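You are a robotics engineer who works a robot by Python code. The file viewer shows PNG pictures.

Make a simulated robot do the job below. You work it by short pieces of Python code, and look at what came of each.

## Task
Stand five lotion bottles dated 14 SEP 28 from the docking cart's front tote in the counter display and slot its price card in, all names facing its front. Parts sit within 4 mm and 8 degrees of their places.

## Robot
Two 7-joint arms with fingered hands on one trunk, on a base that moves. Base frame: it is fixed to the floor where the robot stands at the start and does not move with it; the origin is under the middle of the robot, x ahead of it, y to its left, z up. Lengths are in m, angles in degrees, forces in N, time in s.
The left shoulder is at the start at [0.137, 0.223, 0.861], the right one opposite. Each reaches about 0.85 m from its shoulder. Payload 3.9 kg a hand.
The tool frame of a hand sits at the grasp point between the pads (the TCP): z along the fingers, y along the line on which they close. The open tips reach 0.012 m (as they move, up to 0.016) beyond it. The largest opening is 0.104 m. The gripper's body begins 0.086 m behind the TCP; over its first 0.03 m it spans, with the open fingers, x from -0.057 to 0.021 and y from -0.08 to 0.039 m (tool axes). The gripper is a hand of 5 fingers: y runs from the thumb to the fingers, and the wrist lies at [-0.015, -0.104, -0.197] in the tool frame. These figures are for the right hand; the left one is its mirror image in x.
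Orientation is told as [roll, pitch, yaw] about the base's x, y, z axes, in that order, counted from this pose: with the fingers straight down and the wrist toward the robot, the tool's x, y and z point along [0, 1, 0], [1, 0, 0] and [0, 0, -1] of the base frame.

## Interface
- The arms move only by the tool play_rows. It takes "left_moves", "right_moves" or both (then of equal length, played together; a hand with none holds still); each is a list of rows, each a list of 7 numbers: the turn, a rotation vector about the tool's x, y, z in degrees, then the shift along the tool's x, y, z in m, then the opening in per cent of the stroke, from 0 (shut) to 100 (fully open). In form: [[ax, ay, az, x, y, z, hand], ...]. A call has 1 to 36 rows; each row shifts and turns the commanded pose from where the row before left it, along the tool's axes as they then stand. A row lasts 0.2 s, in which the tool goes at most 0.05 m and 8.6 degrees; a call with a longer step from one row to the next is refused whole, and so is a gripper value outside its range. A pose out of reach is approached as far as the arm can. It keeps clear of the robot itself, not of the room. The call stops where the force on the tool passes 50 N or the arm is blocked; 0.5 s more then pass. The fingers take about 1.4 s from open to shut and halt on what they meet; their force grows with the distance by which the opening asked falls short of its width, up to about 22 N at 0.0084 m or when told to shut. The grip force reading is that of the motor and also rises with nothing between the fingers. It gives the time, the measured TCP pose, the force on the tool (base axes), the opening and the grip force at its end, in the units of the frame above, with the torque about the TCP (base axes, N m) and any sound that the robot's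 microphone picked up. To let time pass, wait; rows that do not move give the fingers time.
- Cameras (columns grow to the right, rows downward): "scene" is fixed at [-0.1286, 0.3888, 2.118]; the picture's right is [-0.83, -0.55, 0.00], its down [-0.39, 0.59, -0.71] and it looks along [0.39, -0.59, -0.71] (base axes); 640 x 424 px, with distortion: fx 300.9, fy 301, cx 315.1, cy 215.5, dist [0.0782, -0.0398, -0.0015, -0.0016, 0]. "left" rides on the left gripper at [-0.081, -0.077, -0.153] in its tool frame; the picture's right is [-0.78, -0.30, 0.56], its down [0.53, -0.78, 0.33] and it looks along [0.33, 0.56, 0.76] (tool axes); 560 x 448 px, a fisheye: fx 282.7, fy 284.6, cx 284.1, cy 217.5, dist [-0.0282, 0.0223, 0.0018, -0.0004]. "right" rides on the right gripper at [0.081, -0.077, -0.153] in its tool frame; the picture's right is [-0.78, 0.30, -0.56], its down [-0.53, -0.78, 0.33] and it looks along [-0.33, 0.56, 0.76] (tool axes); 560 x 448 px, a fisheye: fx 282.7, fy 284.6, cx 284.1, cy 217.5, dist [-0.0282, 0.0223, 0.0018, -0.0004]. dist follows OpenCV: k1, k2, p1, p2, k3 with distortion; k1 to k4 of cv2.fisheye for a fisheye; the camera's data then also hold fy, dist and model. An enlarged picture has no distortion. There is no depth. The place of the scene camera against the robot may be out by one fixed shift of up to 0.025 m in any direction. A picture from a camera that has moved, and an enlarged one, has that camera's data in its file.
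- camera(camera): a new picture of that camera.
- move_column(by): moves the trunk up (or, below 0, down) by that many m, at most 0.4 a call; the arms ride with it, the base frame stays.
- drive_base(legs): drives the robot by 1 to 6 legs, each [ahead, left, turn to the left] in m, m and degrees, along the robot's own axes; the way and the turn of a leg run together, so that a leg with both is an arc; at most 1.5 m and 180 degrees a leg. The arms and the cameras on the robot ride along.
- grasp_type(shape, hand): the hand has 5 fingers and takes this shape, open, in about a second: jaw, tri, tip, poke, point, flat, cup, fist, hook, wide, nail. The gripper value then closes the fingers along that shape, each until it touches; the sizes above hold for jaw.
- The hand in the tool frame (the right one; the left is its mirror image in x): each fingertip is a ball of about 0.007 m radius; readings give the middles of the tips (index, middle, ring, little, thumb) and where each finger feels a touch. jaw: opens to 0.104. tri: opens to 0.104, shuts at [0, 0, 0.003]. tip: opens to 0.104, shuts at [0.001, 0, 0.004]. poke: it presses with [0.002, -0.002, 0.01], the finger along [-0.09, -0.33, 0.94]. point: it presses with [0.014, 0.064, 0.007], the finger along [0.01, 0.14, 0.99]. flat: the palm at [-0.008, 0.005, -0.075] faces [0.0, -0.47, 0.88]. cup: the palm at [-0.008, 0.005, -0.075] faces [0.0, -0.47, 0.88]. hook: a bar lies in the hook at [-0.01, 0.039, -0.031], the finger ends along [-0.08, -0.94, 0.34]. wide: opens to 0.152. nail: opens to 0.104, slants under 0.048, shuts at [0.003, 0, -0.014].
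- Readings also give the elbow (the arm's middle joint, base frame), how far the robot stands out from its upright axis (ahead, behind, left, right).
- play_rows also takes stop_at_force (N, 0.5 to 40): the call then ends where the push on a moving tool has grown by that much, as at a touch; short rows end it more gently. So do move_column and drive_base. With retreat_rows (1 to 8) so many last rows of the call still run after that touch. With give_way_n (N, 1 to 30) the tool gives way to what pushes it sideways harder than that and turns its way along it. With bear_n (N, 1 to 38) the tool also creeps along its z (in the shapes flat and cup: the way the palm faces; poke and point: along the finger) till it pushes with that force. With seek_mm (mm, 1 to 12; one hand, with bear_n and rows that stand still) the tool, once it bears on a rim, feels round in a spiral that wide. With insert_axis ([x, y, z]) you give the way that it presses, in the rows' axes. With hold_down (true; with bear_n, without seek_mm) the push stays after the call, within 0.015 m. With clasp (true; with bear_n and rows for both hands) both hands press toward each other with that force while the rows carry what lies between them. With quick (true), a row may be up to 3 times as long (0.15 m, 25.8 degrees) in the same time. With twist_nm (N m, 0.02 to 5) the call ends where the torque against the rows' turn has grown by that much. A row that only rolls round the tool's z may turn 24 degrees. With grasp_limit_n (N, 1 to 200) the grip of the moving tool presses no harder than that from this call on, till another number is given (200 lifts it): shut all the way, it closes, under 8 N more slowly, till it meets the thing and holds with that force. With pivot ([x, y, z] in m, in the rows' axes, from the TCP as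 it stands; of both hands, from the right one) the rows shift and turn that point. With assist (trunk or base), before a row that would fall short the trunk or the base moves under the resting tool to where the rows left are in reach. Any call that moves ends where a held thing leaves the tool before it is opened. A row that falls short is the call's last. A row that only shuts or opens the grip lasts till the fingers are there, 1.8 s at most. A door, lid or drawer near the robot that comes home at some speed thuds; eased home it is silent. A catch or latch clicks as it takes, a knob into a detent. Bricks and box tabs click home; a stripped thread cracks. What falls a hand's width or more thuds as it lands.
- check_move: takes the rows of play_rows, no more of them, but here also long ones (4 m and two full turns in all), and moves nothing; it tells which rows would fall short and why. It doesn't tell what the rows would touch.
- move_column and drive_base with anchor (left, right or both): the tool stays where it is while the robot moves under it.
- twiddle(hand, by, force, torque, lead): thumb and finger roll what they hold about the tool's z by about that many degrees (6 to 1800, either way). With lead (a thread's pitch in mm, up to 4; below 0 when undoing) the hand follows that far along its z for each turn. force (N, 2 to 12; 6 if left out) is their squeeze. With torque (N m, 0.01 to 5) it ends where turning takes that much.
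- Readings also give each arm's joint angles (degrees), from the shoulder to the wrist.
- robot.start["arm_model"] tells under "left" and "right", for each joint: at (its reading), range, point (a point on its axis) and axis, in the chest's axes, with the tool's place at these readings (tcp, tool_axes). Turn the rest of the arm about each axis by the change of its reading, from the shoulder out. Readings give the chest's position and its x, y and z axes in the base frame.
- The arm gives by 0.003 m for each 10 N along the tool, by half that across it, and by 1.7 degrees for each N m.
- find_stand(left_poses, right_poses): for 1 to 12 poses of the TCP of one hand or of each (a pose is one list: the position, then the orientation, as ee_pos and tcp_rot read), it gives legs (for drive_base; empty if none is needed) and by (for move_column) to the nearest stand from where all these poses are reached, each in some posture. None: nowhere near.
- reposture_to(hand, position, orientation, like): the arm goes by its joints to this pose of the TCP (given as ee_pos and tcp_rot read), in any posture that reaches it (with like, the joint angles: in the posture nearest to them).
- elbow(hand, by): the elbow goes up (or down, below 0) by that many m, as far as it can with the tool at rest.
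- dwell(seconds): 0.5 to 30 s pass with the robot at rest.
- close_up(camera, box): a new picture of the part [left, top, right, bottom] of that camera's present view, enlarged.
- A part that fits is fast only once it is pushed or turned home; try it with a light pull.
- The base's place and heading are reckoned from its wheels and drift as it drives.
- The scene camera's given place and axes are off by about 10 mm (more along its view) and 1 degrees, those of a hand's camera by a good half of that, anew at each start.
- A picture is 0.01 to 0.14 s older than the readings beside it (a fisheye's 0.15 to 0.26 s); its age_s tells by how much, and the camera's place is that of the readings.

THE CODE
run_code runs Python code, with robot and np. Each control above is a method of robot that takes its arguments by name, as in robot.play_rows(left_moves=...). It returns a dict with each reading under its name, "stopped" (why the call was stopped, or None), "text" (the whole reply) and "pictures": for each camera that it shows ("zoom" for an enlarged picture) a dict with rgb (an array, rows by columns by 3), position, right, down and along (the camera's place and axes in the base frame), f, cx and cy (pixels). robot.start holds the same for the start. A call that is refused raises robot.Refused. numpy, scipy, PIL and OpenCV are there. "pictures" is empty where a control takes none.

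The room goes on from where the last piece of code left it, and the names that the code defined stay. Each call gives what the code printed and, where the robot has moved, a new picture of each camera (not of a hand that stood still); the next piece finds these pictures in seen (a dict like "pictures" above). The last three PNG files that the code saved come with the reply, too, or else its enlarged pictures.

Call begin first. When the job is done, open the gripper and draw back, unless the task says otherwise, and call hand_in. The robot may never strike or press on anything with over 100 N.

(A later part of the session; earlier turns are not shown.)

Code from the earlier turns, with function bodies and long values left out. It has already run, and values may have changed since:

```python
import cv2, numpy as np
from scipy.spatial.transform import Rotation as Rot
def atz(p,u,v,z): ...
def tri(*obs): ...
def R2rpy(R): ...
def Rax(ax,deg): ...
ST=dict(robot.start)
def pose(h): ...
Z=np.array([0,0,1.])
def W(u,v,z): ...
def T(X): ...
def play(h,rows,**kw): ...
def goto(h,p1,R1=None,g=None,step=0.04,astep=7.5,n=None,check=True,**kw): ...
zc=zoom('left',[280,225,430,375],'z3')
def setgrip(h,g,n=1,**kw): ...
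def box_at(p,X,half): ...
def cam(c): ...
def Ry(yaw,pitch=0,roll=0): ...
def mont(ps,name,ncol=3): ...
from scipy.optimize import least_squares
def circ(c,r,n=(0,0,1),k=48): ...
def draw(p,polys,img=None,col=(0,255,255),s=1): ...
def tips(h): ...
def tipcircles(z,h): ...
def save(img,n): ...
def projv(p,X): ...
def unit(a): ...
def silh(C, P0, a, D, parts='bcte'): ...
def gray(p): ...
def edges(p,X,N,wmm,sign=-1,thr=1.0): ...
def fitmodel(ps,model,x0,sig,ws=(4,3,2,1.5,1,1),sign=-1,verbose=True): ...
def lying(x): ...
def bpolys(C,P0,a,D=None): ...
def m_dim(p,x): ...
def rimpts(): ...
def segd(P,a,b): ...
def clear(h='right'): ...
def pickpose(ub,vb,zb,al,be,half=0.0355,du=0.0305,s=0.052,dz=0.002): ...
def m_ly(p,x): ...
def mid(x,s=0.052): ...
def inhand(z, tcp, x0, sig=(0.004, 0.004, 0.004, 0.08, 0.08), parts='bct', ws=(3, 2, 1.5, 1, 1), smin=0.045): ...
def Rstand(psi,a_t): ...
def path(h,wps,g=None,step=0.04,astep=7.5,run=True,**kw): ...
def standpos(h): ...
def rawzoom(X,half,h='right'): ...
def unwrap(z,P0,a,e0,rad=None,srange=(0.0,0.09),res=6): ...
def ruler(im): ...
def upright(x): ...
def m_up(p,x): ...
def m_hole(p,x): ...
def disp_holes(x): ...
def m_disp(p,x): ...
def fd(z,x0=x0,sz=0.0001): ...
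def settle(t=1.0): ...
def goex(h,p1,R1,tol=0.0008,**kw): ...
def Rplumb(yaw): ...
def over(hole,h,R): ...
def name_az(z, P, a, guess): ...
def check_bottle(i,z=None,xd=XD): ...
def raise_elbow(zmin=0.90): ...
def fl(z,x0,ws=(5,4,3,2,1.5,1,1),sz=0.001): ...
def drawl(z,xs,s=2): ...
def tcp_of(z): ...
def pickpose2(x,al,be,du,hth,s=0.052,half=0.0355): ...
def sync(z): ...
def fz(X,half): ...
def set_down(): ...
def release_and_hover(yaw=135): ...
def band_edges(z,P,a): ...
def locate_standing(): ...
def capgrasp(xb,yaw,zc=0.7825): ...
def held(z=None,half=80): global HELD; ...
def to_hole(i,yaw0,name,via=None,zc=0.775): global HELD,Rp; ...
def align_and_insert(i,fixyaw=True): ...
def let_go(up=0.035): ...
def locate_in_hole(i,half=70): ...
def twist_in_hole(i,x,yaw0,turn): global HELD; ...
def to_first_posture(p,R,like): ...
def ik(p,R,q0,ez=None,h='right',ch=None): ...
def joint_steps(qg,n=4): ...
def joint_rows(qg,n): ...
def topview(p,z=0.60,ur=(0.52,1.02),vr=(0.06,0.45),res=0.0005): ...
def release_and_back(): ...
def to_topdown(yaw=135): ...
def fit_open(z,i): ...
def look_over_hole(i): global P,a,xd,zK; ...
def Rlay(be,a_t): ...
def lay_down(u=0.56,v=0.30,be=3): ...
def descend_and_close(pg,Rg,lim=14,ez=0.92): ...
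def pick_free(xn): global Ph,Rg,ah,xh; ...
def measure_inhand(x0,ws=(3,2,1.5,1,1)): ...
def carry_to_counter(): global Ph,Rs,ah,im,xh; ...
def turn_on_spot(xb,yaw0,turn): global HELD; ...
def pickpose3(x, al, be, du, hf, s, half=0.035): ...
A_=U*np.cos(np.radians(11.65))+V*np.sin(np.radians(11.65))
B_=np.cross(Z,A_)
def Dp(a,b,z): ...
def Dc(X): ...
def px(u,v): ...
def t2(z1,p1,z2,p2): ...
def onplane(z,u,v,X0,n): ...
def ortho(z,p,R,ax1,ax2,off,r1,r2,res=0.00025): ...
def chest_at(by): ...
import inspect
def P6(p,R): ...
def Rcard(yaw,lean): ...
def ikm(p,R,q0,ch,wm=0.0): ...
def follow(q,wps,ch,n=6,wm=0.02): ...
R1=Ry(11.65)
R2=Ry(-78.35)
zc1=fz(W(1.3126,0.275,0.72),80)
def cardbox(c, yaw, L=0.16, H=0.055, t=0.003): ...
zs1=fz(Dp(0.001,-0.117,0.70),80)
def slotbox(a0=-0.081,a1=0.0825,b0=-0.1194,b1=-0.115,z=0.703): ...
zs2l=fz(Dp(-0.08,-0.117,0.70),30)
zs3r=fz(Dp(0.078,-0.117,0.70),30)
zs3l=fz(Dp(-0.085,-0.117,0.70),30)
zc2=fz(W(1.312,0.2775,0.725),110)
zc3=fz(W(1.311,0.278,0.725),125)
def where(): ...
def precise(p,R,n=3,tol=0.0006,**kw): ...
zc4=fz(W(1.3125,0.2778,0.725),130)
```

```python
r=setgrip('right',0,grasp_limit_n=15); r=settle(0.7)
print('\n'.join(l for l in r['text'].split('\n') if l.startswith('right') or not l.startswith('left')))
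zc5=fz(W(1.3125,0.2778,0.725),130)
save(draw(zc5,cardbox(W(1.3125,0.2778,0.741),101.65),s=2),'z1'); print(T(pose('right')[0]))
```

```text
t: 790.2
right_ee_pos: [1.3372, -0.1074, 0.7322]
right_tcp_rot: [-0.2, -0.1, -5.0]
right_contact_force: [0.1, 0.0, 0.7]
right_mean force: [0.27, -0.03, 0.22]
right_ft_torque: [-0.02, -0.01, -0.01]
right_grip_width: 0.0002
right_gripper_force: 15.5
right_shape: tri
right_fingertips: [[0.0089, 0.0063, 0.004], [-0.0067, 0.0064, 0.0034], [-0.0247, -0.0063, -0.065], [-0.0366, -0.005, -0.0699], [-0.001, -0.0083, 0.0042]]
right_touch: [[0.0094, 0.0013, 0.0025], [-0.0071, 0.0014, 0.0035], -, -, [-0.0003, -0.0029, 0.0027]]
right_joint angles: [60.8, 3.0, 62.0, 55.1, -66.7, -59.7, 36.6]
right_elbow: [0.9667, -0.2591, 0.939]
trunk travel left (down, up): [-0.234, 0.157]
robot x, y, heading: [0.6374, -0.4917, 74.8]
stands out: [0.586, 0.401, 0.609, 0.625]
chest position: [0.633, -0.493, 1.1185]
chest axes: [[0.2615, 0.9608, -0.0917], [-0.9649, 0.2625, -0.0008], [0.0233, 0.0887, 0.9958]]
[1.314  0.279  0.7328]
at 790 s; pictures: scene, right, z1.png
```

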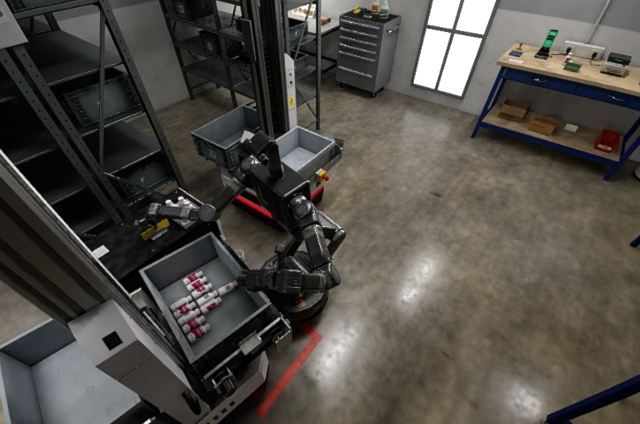

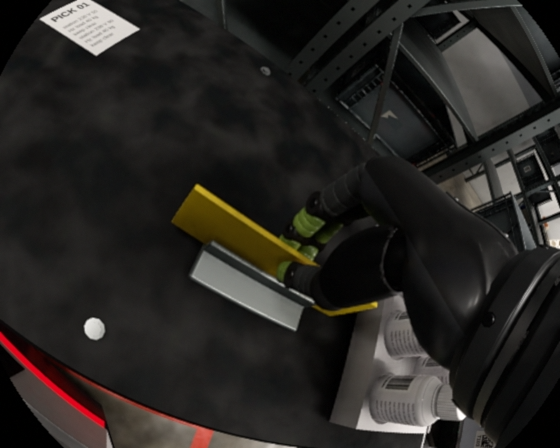

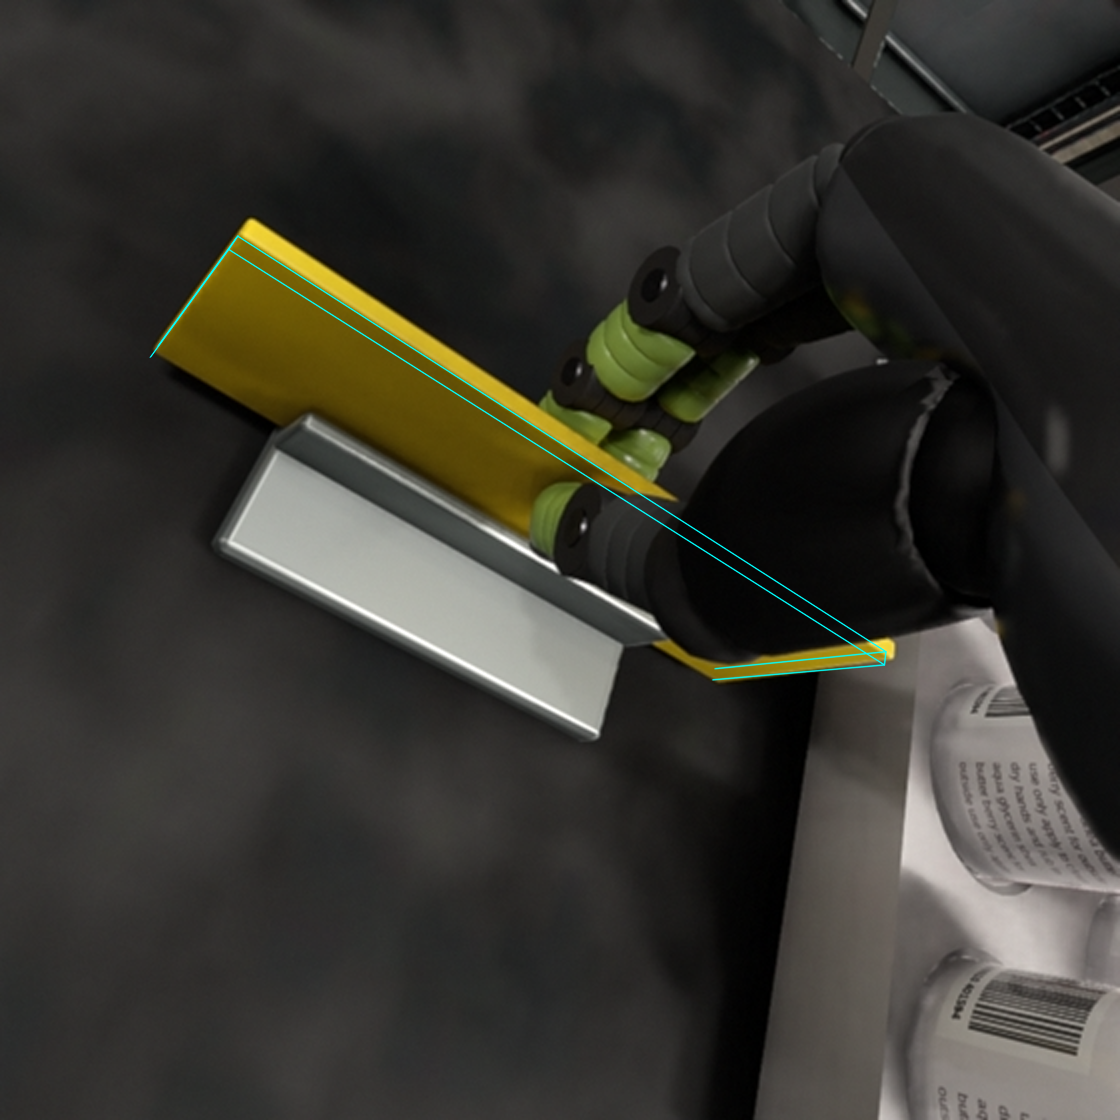

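```python
play('right',[[0,0,0,0,0,-0.005,0]]*8,stop_at_force=4); r=settle(0.7)
print(ST['right_mean force'],ST['right_touch'],ST['right_fingertips'])
play('right',[[0,0,0,0,0,-0.015,0]]*4); r=settle(0.7)
print(ST['right_mean force'],ST['right_touch'],ST['right_fingertips'],T(pose('right')[0]))
p,R=pose('right')
zc6=fz(p+R@[0,0,0.012],130)
save(draw(zc6,[],s=2),'z1')
```

```text
[-0.23, 0.0, -0.35] [[0.0087, 0.0025, 0.0039], [-0.0096, 0.0005, 0.0035], None, None, [0.0002, -0.0028, 0.0032]] [[0.009, 0.0067, 0.0036], [-0.0107, 0.0056, 0.0033], [-0.025, -0.0043, -0.0658], [-0.0369, -0.0045, -0.0711], [0.0001, -0.0076, 0.0032]]
[0.29, -0.07, -0.19] [[0.0094, 0.0016, 0.0034], [-0.01, 0.0016, 0.0037], None, None, [-0.0004, -0.0031, 0.0035]] [[0.009, 0.0067, 0.0036], [-0.0107, 0.0056, 0.0033], [-0.025, -0.0043, -0.0658], [-0.0369, -0.0045, -0.0711], [-0.0006, -0.0082, 0.0034]] [1.3134 0.2811 0.8339]
at 795 s; pictures: scene, right, z1.png
```

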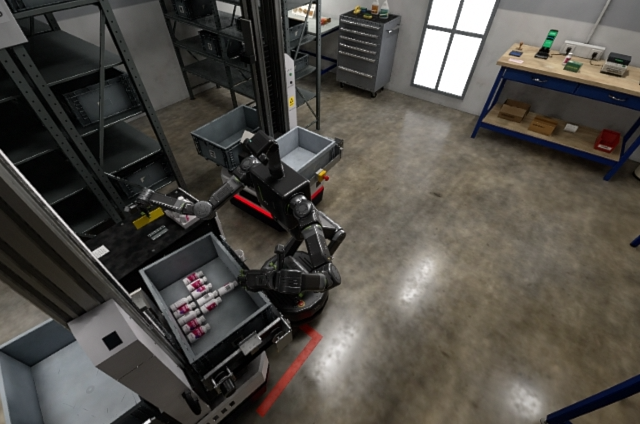

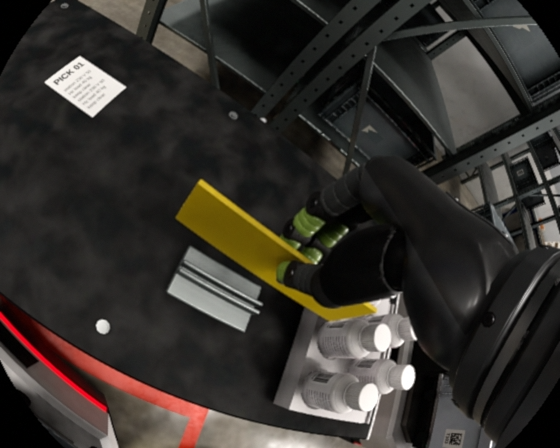

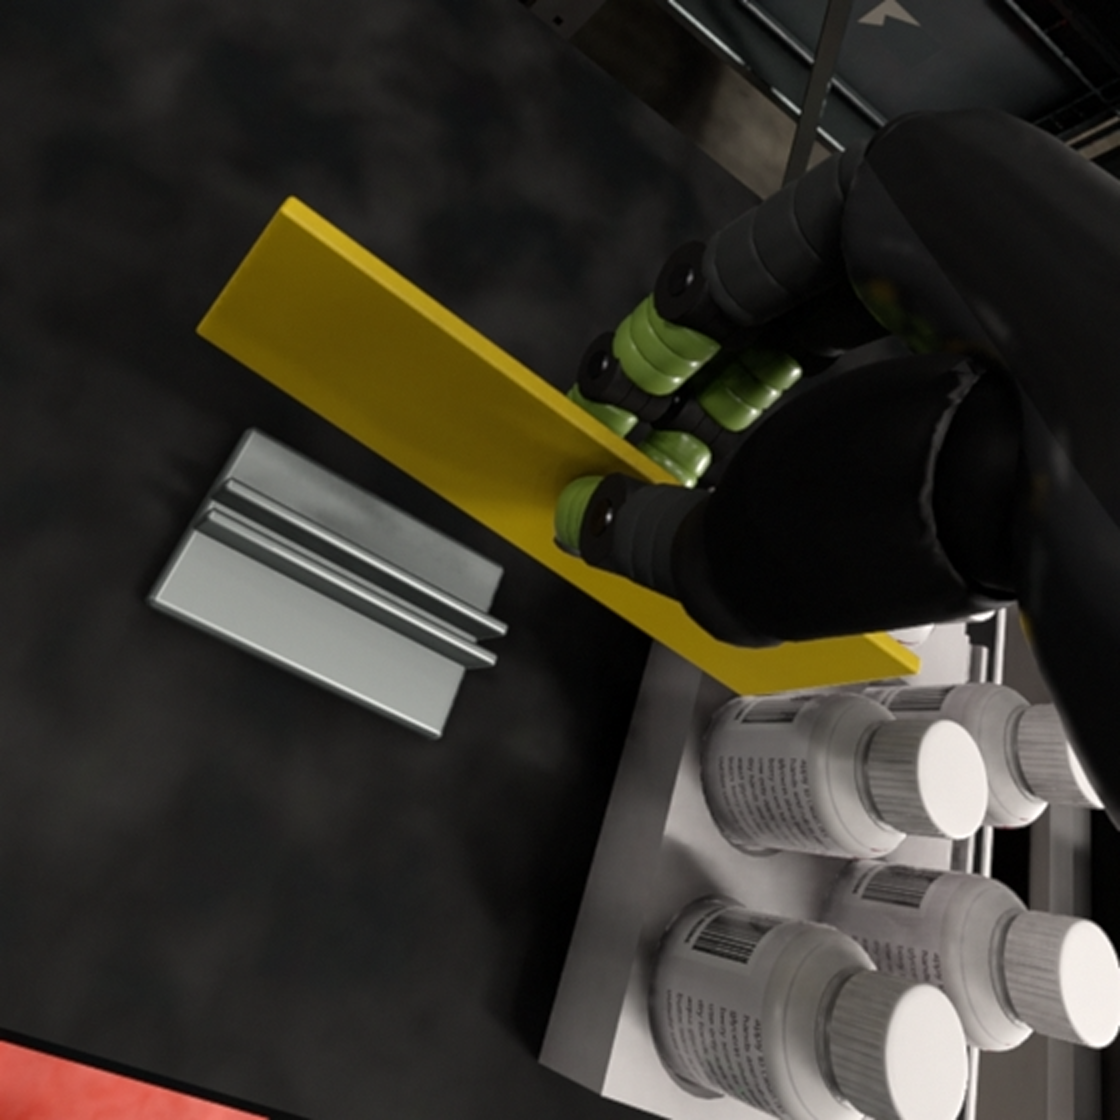

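```python
def yel(z):
    z=dict(z); a=z['rgb'].astype(float); y=np.clip((np.minimum(a[...,0],a[...,1]*1.25)-a[...,2]),0,90)/90*255
    z={k:v for k,v in z.items() if not k.startswith('_') and k!='g'}
    z['rgb']=np.repeat(y[...,None],3,2).astype(np.uint8); return z
def cardT(x,tcp):
    # x: centre of top edge in tool frame (3), rotvec deg (3), L, H
    p,R=tcp; Rc=R@Rot.from_rotvec(np.radians(x[3:6])).as_matrix(); c=p+R@x[:3]
    return c,Rc
def cardpt(x,tcp,s,k,h):
    c,Rc=cardT(x,tcp); return c+Rc@np.array([s*x[6]/2,k*0.0015,h*x[7]])
def cardpoly(x,tcp):
    P=lambda *a:cardpt(x,tcp,*a)
    return [np.array([P(1,1,0),P(-1,1,0),P(-1,-1,0),P(1,-1,0),P(1,1,0)]),np.array([P(1,-1,0),P(1,-1,1),P(-1,-1,1),P(-1,-1,0)]),np.array([P(1,1,1),P(1,-1,1)])]
obs=[((1,1,0),(291,195)),((1,-1,0),(280,211)),((1,-1,1),(195,330)),((-1,-1,1),(743,696)),((-1,-1,0),(919,673)),((-1,1,0),(921,658))]
tc=tcp_of(zc6)
x0=np.array([0,-0.001,-0.010,0,0,0,0.160,0.055]); sg=np.array([0.003,0.0007,0.005,5,3,5,0.0003,0.0005])
def res(x): return np.r_[np.concatenate([projv(zc6,cardpt(x,tc,*k))[0]-(np.array(uv)+0.5)/2+0.5 for k,uv in obs])/0.7,(x-x0)/sg]
s=least_squares(res,x0,x_scale=sg); XC=s.x; print(np.round(XC,4),np.round(s.fun,1))
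print(np.sqrt(np.diag(np.linalg.inv(s.jac.T@s.jac))))
settle(0.5)
za=fz(cardpt(XC,tc,1,0,0.4),36); zb=fz(cardpt(XC,tc,-1,0,0.4),40)
mont([draw(z,cardpoly(XC,tcp_of(z))) for z in (zc6,za,zb)],'z1')
```

```text
[-0.001   0.0001 -0.0107  2.4759 -0.4336  3.7904  0.1599  0.0547] [-0.6  1.4  0.6 -1.7 -0.3  0.6 -0.1 -1.   0.3 -0.1 -0.   1.2 -0.3  1.6 -0.1  0.5 -0.1  0.8 -0.3 -0.5]
[0.0002 0.0003 0.0005 0.3337 0.2757 0.1926 0.0003 0.0004]
at 796 s; pictures: scene, z1.png
```

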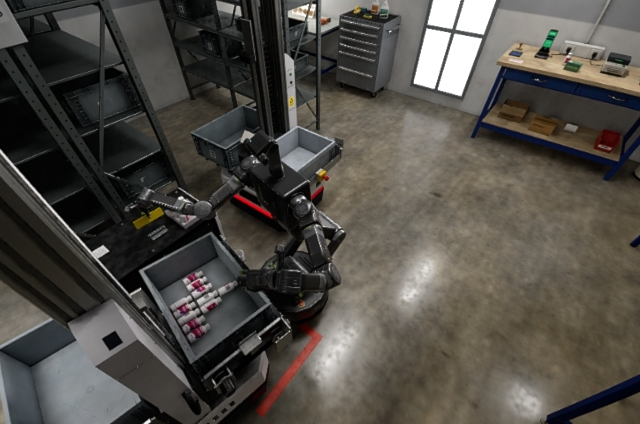

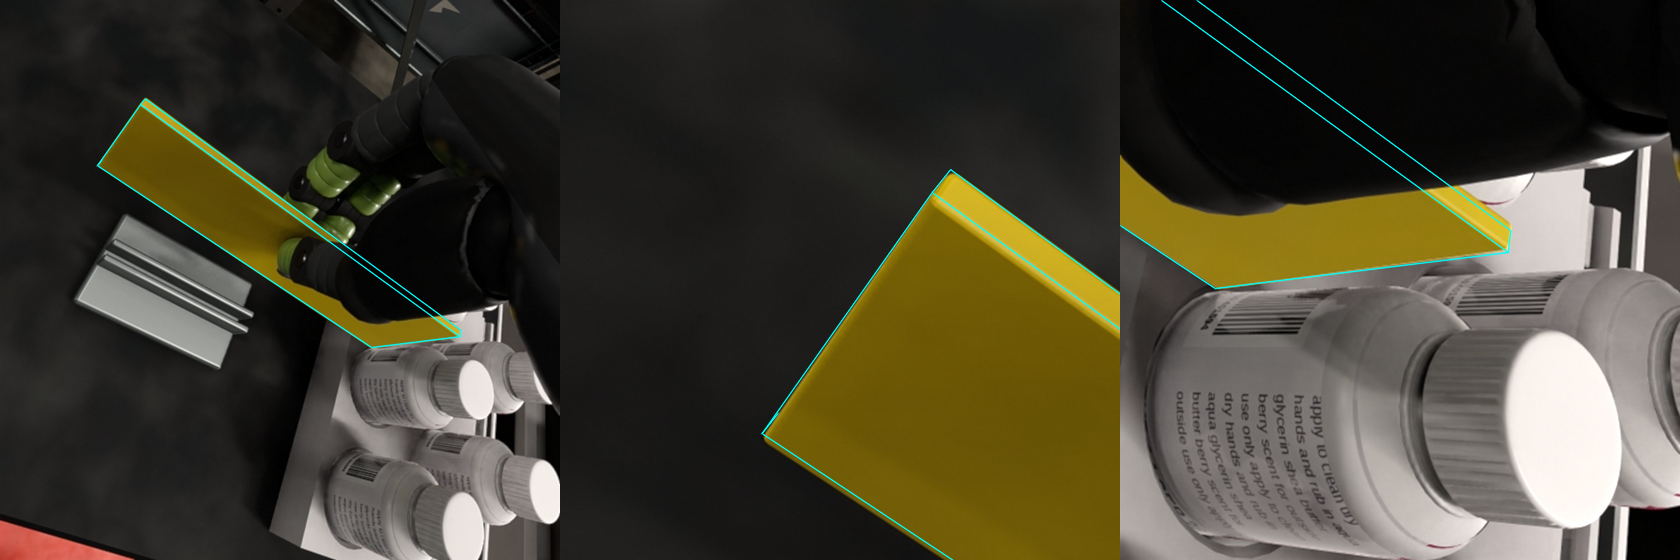

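```python
def cardmodel(p,x):
    tcp=tcp_of(p); c,Rc=cardT(x,tcp); P=lambda *a:cardpt(x,tcp,*a); X=[];N=[]
    for s in np.linspace(0.15,0.96,30): X.append(P(s,1,0)); N.append((Rc[:,1]-Rc[:,2]*0.4))
    for s in np.linspace(-0.97,-0.9,5): X.append(P(s,1,0)); N.append((Rc[:,1]-Rc[:,2]*0.4))
    for s in np.r_[np.linspace(-0.96,-0.35,14),np.linspace(-0.1,0.96,24)]: X.append(P(s,-1,1)); N.append(-Rc[:,1]+Rc[:,2]*0.4)
    for h in np.linspace(0.06,0.94,20): X.append(P(1,-1,h)); N.append(Rc[:,0])
    for h in np.linspace(0.06,0.94,20): X.append(P(-1,-1,h)); N.append(-Rc[:,0])
    X=np.array(X);N=np.array(N); N/=np.linalg.norm(N,axis=1)[:,None]
    # make the normals perpendicular to the edges in the picture
    return X,N
def fitcard(zs,x0):
    ys=[yel(z) for z in zs]; x=x0.copy()
    pri=np.array([0,-0.0007,-0.010,0,0,0,0.160,0.055]); sg=np.array([0.003,0.0007,0.005,5,3,5,0.0002,0.0002])
    for w in (1.5,1,0.7):
        E=[]
        for p in ys:
            X,N=cardmodel(p,x); uv=projv(p,X)
            tcp=tcp_of(p); c,Rc=cardT(x,tcp)
            tdir=np.where(np.abs(N@Rc[:,0])[:,None]>0.9,Rc[:,2],Rc[:,0])
            v=X-p['position']; n=np.cross(v,tdir); n/=np.linalg.norm(n,axis=1)[:,None]; n*=np.sign((n*N).sum(1))[:,None]
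            out,d,sc,ok=edges(p,X,n,w,-1,thr=4.0)
            t=projv(p,X+tdir*0.001)-uv; t/=np.linalg.norm(t,axis=1)[:,None]; nn=np.c_[-t[:,1],t[:,0]]
            E.append((out,nn,sc,ok))
        def res(x,raw=False):
            r=np.concatenate([(((projv(p,cardmodel(p,x)[0])-e[0])*e[1]).sum(1)/e[2])[e[3]] for p,e in zip(ys,E)])
            if raw: return r
            r=r/0.4
            return np.r_[np.sign(r)*np.sqrt(2*np.log1p(r*r/2)),(x-pri)/sg]
        x=least_squares(res,x,x_scale=sg).x
    r=res(x,True); print('card',np.round(x[:3]*1000,1),np.round(x[3:6],2),np.round(x[6:]*1000,1),'n',len(r),'med %.2f'%np.median(np.abs(r)))
    return x
XC=fitcard([zc6,za,zb],XC)
def hand_for(a,b,zb,x=None,tilt=0):
    # hand pose that puts the card upright with its bottom-edge centre at (a,b,zb)
    x=XC if x is None else x
    Rc=Rax(B_,tilt)@R2; R=Rc@Rot.from_rotvec(np.radians(x[3:6])).as_matrix().T
    top=Dp(a,b,zb)-Rc[:,2]*x[7]
    return top-R@x[:3],R
ph,Rh=hand_for(-0.0047,-0.116,0.825); print(Dc(ph),R2rpy(Rh))
p,R=pose('right')
path('right',[(np.r_[p[:2],0.885],R1),(Dp(0,0.0,0.885),Ry(-35)),(ph,Rh)],step=0.02,astep=5); settle(1.0); print(ST['right_joint angles'],ST['right_touch']); clear()
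def lookcard():
    global XC,zc,za,zb
    p,R=pose('right'); zc=fz(p+R@[0,0,0.012],130); tc=tcp_of(zc)
    za=fz(cardpt(XC,tc,1,0,0.4),36); zb=fz(cardpt(XC,tc,-1,0,0.4),40); XC=fitcard([zc,za,zb],XC)
    print('bottom R',Dc(cardpt(XC,tc,1,0,1)),'L',Dc(cardpt(XC,tc,-1,0,1)),'top',Dc(cardpt(XC,tc,0,0,0)))
lookcard()
mont([draw(z,cardpoly(XC,tcp_of(z))) for z in (zc,za,zb)],'z1')
```

```text
card [ -0.9   0.2 -11.8] [ 3.32 -0.39  3.79] [159.9  55.1] n 174 med 0.18
[-0.0037 -0.1164  0.8683] [  0.2777  -3.3289 -91.1663]
rows 21
[66.9, 9.6, 67.7, 80.8, -97.3, -102.5, 75.7] [[0.0087, 0.0015, 0.0041], [-0.009, 0.0012, 0.0034], None, None, [-0.0013, -0.0029, 0.003]]
  sh [ 0.9715 -0.2489  1.1151] elb [1.0376 0.0385 0.9711] wr [1.3165 0.1172 1.0599] rim dist upper 0.195 fore 0.195 cam [1.4166 0.1153 1.0156]
card [ -1.    0.1 -11.4] [ 4.03 -1.81  1.59] [159.9  55.1] n 173 med 0.09
bottom R [ 0.072  -0.1138  0.8215] L [-0.0878 -0.1196  0.8254] top [-0.0065 -0.1175  0.8785]
at 801 s; pictures: scene, right, z1.png
```

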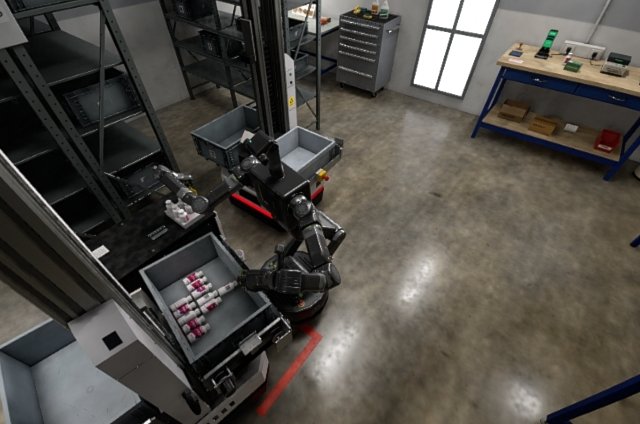

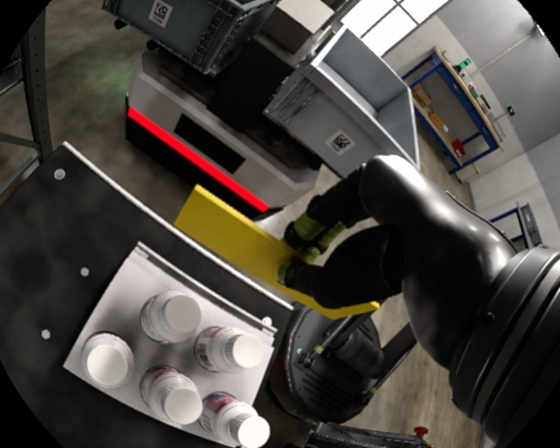

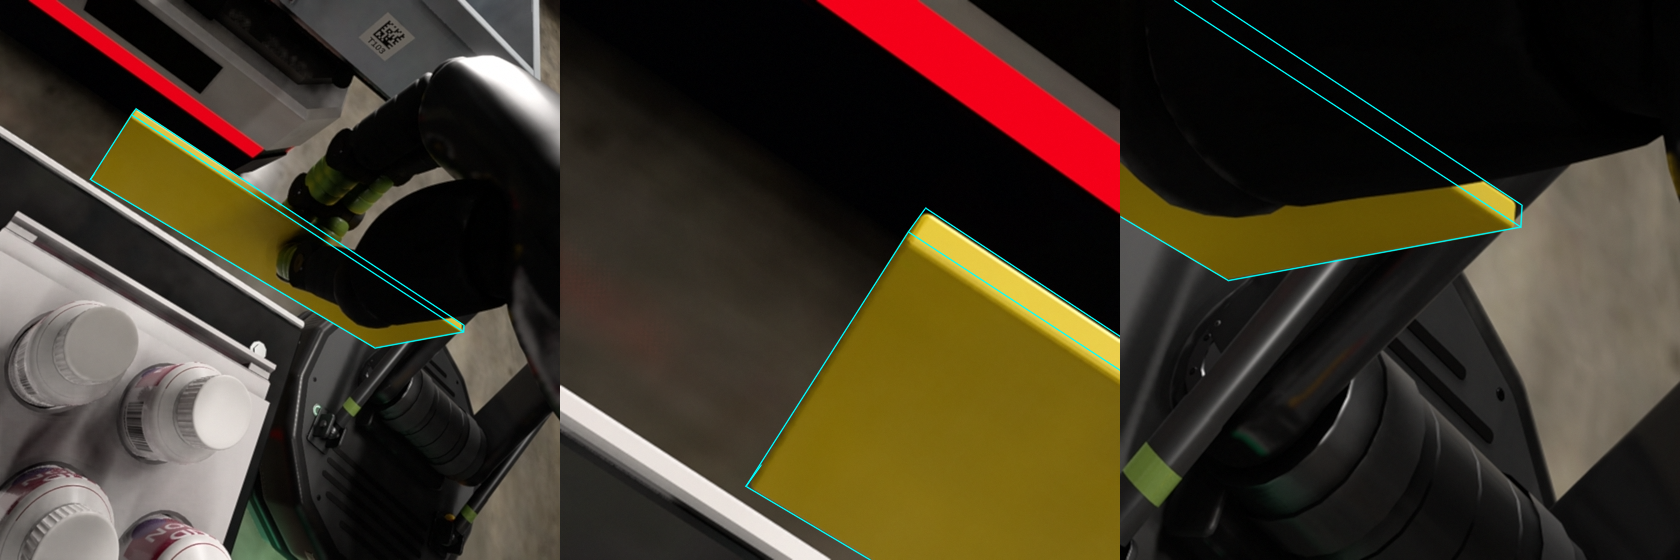

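```python
x5=fitcard([zc5],np.array([-0.001,0,-0.0115,0,0,0,0.16,0.055])); print(R2rpy(tcp_of(zc5)[1]),R2rpy(R1))
x6=fitcard([zc6],np.array([-0.001,0,-0.0115,3,0,3.7,0.16,0.055]))
ph,Rh=hand_for(-0.0047,-0.117,0.74)
goto('right',ph,Rh,step=0.005,astep=1,stop_at_force=3); settle(1.0); print(ST['right_joint angles'],ST['right_touch'],ST['right_mean force']); clear()
lookcard()
zr=fz(Dp(0.076,-0.116,0.715),36); zl=fz(Dp(-0.085,-0.116,0.715),36)
mont([draw(z,slotbox(-0.0868,0.0767,-0.1183,-0.1138)) for z in (zc,zr,zl)],'z1')
```

```text
card [ -0.4  -0.5 -13. ] [2.78 0.45 0.25] [160.   55.1] n 89 med 0.04
[-0.0245 -0.1611 -5.0218] [ 0.    0.   -4.95]
card [ -0.7  -0.1 -12.1] [ 3.24 -0.33  3.92] [159.9  55.1] n 113 med 0.05
[60.1, 9.0, 72.7, 74.0, -91.5, -98.4, 87.8] [[0.0092, 0.0006, 0.0041], [-0.0091, 0.0011, 0.0041], None, None, [-0.0011, -0.0027, 0.0034]] [0.06, -0.04, -0.2]
  sh [ 0.9715 -0.249   1.1151] elb [1.0353 0.0189 0.9365] wr [1.3178 0.1225 0.9727] rim dist upper 0.163 fore 0.163 cam [1.419  0.116  0.9327]
card [ -1.3  -0.2 -11.7] [ 3.78 -0.36  0.13] [159.9  55.1] n 171 med 0.07
bottom R [ 0.076  -0.1156  0.741 ] L [-0.0839 -0.1197  0.7378] top [-0.005  -0.1174  0.7944]
at 806 s; pictures: scene, right, z1.png
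```

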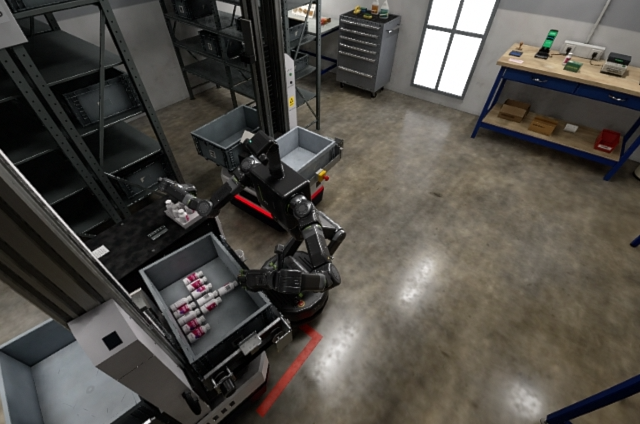

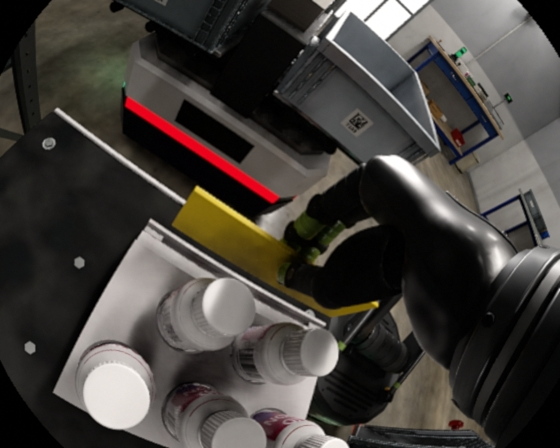

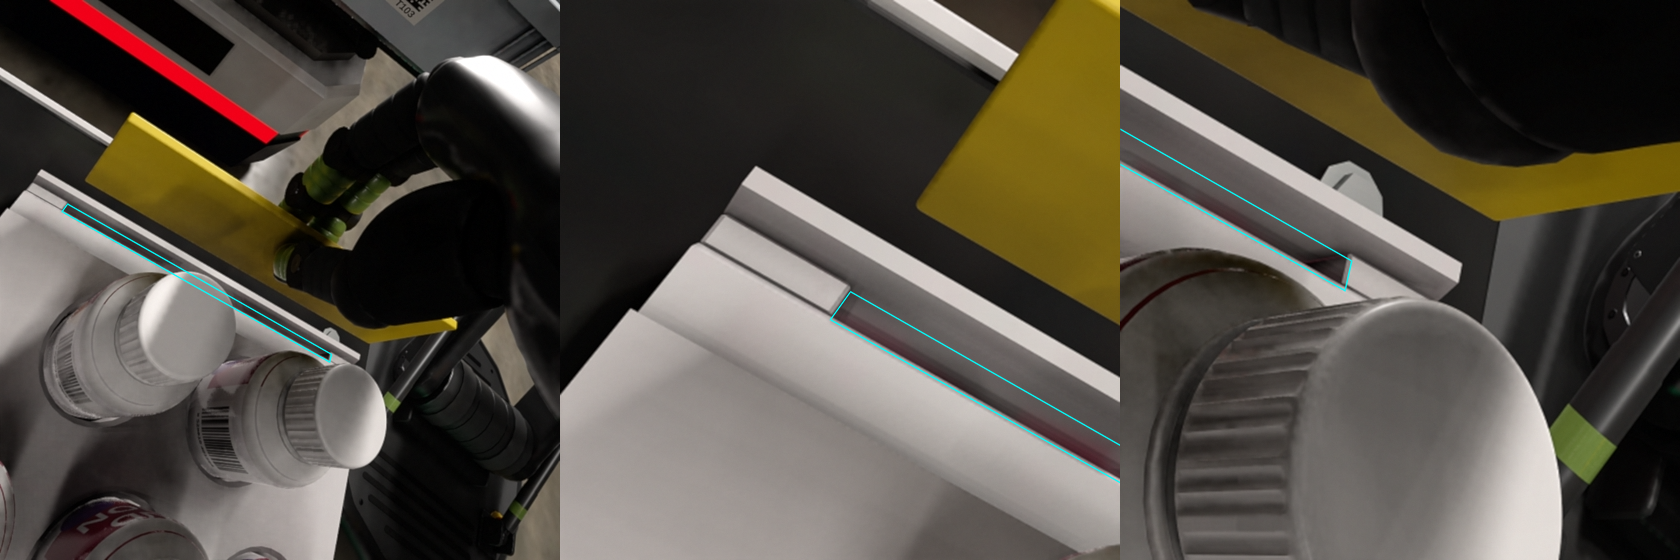

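```python
src=inspect.getsource(fitcard).replace('def fitcard(zs,x0):','def fitcard(zs,x0,sH=0.0002,H0=0.055):').replace('0.160,0.055]); sg=np.array([0.003,0.0007,0.005,5,3,5,0.0002,0.0002])','0.160,H0]); sg=np.array([0.003,0.0007,0.005,5,3,5,0.0002,sH])')
exec(src)
xx=fitcard([zc,za,zb],XC,0.01)
xx=fitcard([zc6],x6,0.01)
xx=fitcard([zc5],x5,0.01)
tc=tcp_of(zc)
pl=cam('left'); X=cardpt(XC,tc,0,0,0.7)
zL=robot.close_up(camera='left',box=box_at(pl,X,24))['pictures']['zoom']
print(Dc(zL['position']))
save(draw(zL,[],s=2),'z1'); settle(0.5)
```

```text
card [ -1.2  -0.3 -11.8] [ 3.37 -0.56  0.22] [160.  56.] n 171 med 0.07
card [ -0.6  -0.1 -12.3] [ 2.54 -0.65  4.08] [160.   56.5] n 113 med 0.02
card [ -0.3  -0.5 -13.1] [2.29 0.18 0.38] [160.   56.2] n 89 med 0.03
[-1.0485  0.1351  1.3326]
at 806 s; pictures: scene, z1.png
```

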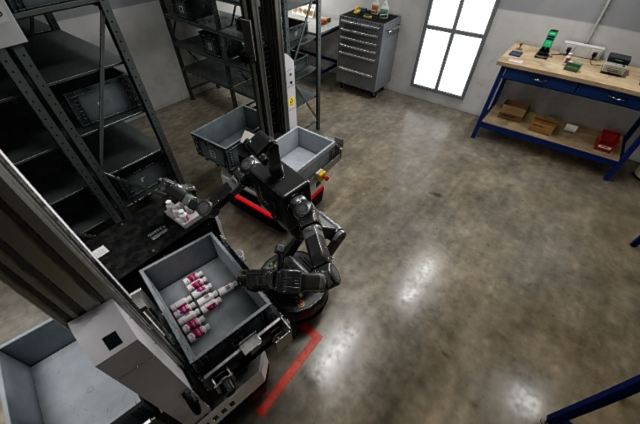

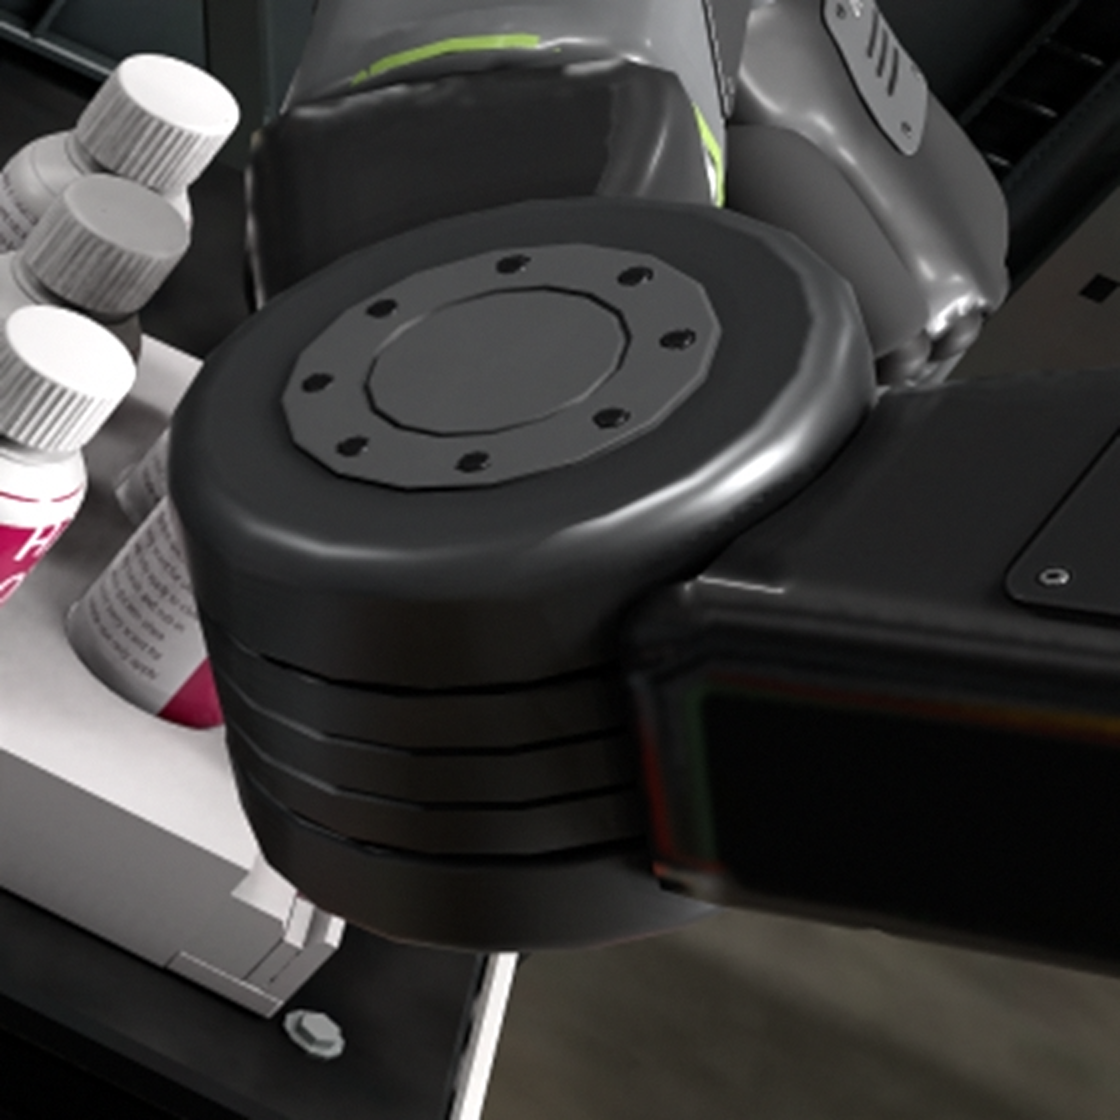

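```python
xm=XC.copy(); xm[3]=3.0
ph,Rh=hand_for(-0.0047,-0.1165,0.714,xm)
goto('right',ph,Rh,step=0.003,astep=0.6,stop_at_force=2); settle(1.0); print(ST['right_touch'],ST['right_mean force'])
lookcard()
zr=fz(Dp(0.076,-0.116,0.708),24); zl=fz(Dp(-0.085,-0.116,0.708),24)
mont([draw(z,slotbox(-0.0868,0.0767,-0.1183,-0.1138)) for z in (zc,zr,zl)],'z1')
```

```text
[[0.0079, 0.0009, 0.0041], [-0.0089, 0.0007, 0.0041], None, None, [-0.0014, -0.0032, 0.0029]] [0.03, 0.26, -0.36]
card [ -1.3  -0.1 -11.8] [ 3.58 -0.22  1.31] [159.9  55.1] n 170 med 0.08
bottom R [ 0.0754 -0.1193  0.716 ] L [-0.0846 -0.1172  0.7147] top [-0.0051 -0.1186  0.7705]
at 810 s; pictures: scene, right, z1.png
```

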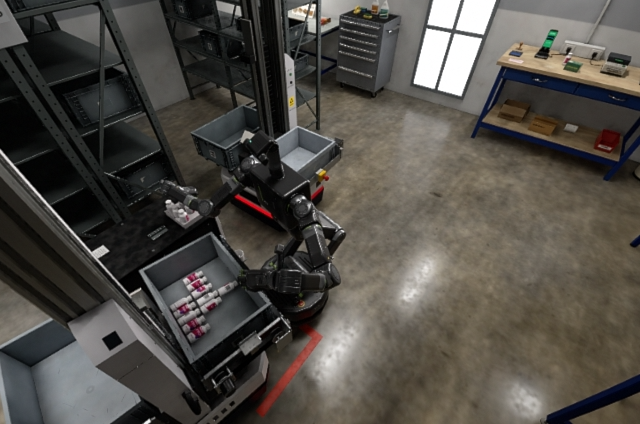

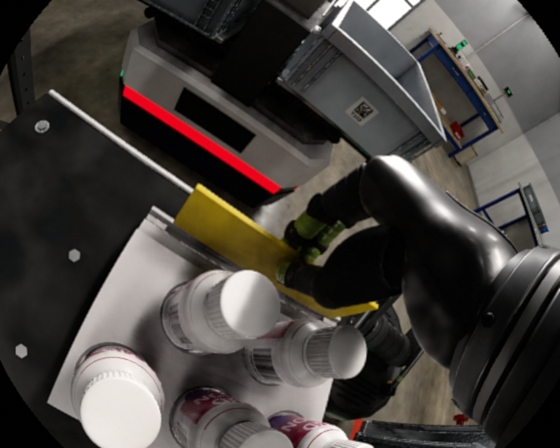

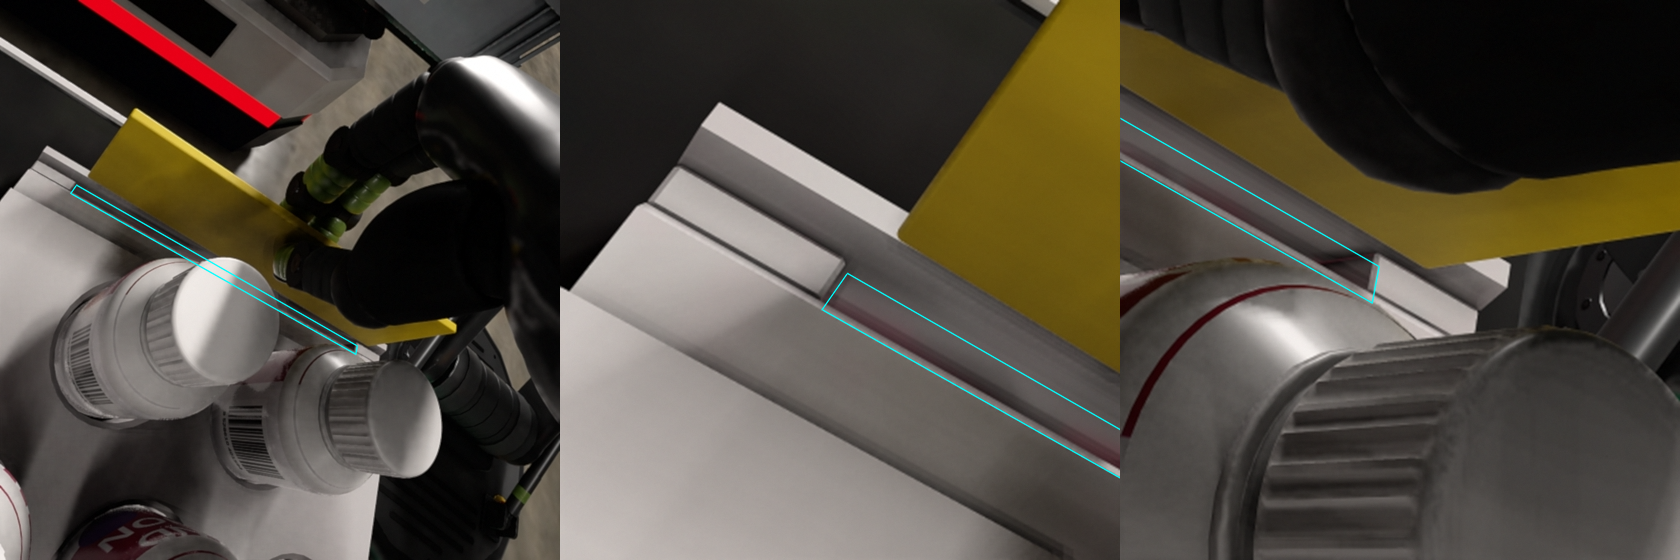

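```python
for zz in (0.703,0.705):
  for nm,z,uv in [('Rf',zr,(284,262)),('Rr',zr,(262,301)),('Lf',zl,(257,254)),('Lr',zl,(252,289))]:
    print(nm,Dc(atz(z,*uv,zz)))
print(Dc(zr['position']))
print('card R rear-bottom',Dc(atz(zr,338,236,0.716)),Dc(cardpt(XC,tcp_of(zr),1,-1,1)),' L',Dc(atz(zl,308,268,0.7147)),Dc(cardpt(XC,tcp_of(zr),-1,-1,1)))
```

```text
Rf [ 0.0775 -0.1191  0.703 ]
Rr [ 0.0771 -0.1145  0.703 ]
Lf [-0.0862 -0.1196  0.703 ]
Lr [-0.0865 -0.1153  0.703 ]
Rf [ 0.0775 -0.1182  0.705 ]
Rr [ 0.0771 -0.1137  0.705 ]
Lf [-0.0846 -0.1186  0.705 ]
Lr [-0.0849 -0.1144  0.705 ]
[ 0.0752 -0.0267  0.9051]
card R rear-bottom [ 0.0748 -0.1181  0.716 ] [ 0.0754 -0.1178  0.716 ]  L [-0.0846 -0.1158  0.7147] [-0.0845 -0.1157  0.7147]
at 810 s; pictures: none, as the robot has not moved
```

```python
def rel(da=0,db=0,dz=0,yaw=0,pitch=0,tilt=0,n=1,g=0,**kw):
    p,R=pose('right'); d=R.T@(A_*da+B_*db+Z*dz)/1000; w=R.T@(Z*yaw+B_*pitch+A_*tilt)
    r=play('right',[list(map(float,np.r_[w/n,d/n,g]))]*n,**kw); settle(0.8)
    print('F',np.round([np.array(ST['right_mean force'])@v for v in(A_,B_,Z)],2),'Tq',ST['right_ft_torque'],'tcp',Dc(pose('right')[0]),ST['right_touch'])
    return r
def lookends():
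    global zr,zl
    lookcard(); zr=fz(Dp(0.076,-0.116,0.706),24); zl=fz(Dp(-0.085,-0.116,0.706),24)
    mont([zc,zr,zl],'z1')
rel(0.3,1.2,-7,yaw=0.95,n=4,stop_at_force=2); lookends()
```

```text
F [-0.08  0.15 -0.63] Tq [0.0, 0.01, 0.0] tcp [-0.0035 -0.1165  0.7506] [[0.0078, 0.0013, 0.0038], [-0.0093, 0.0019, 0.0038], None, None, [-0.0013, -0.0029, 0.0031]]
card [ -1.3  -0.1 -11.8] [ 3.51 -0.3   1.32] [159.9  55.1] n 166 med 0.09
bottom R [ 0.0771 -0.1173  0.7079] L [-0.0828 -0.1166  0.7068] top [-0.0032 -0.1172  0.7625]
at 811 s; pictures: scene, right, z1.png
```

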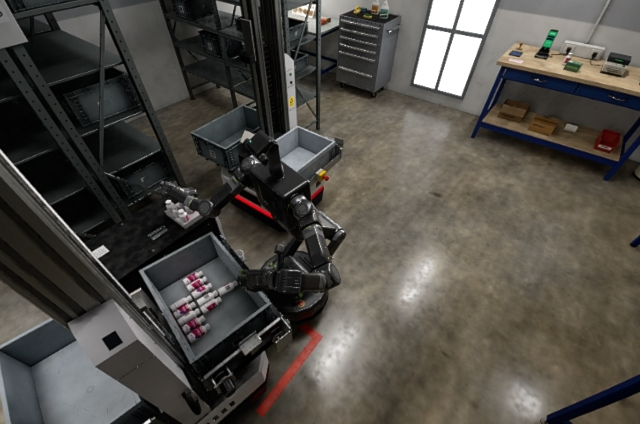

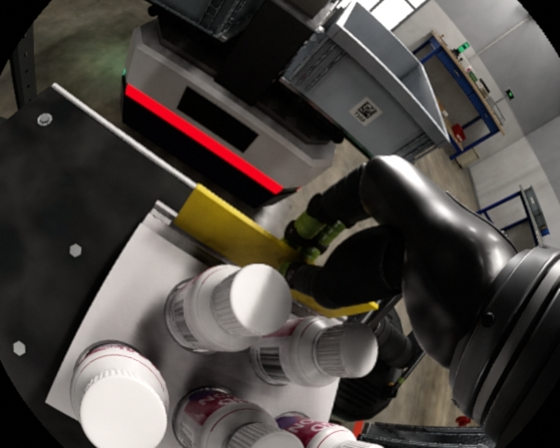

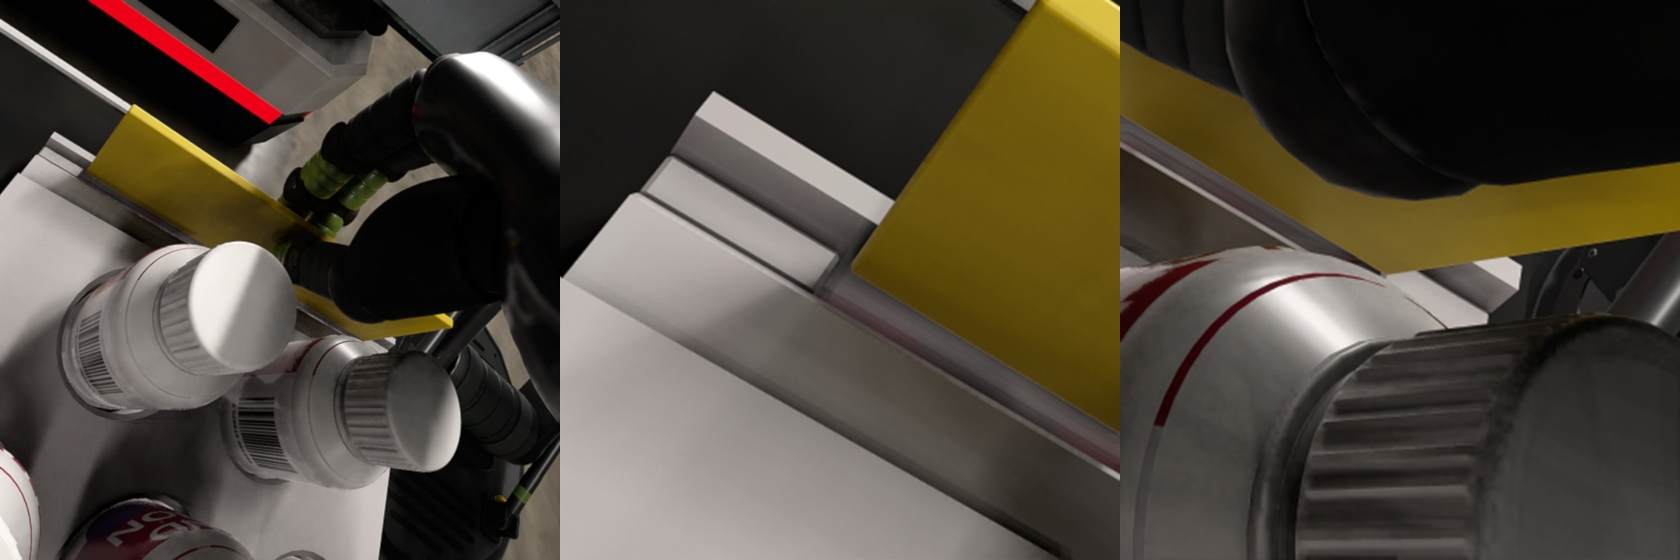

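```python
rel(0.2,0,-7,n=7,stop_at_force=2); lookends()
```

```text
F [ 0.29 -0.19 -0.17] Tq [0.0, -0.01, 0.01] tcp [-0.0029 -0.1154  0.7451] [[0.0087, 0.001, 0.0025], [-0.0095, 0.0009, 0.0045], None, None, [-0.001, -0.0027, 0.0036]]
card [ -1.4  -0.4 -12.2] [3.16 0.44 0.42] [159.9  55.1] n 152 med 0.09
bottom R [ 0.0787 -0.1141  0.7033] L [-0.0812 -0.1161  0.7002] top [-0.0023 -0.1152  0.7569]
at 814 s; pictures: scene, right, z1.png
```

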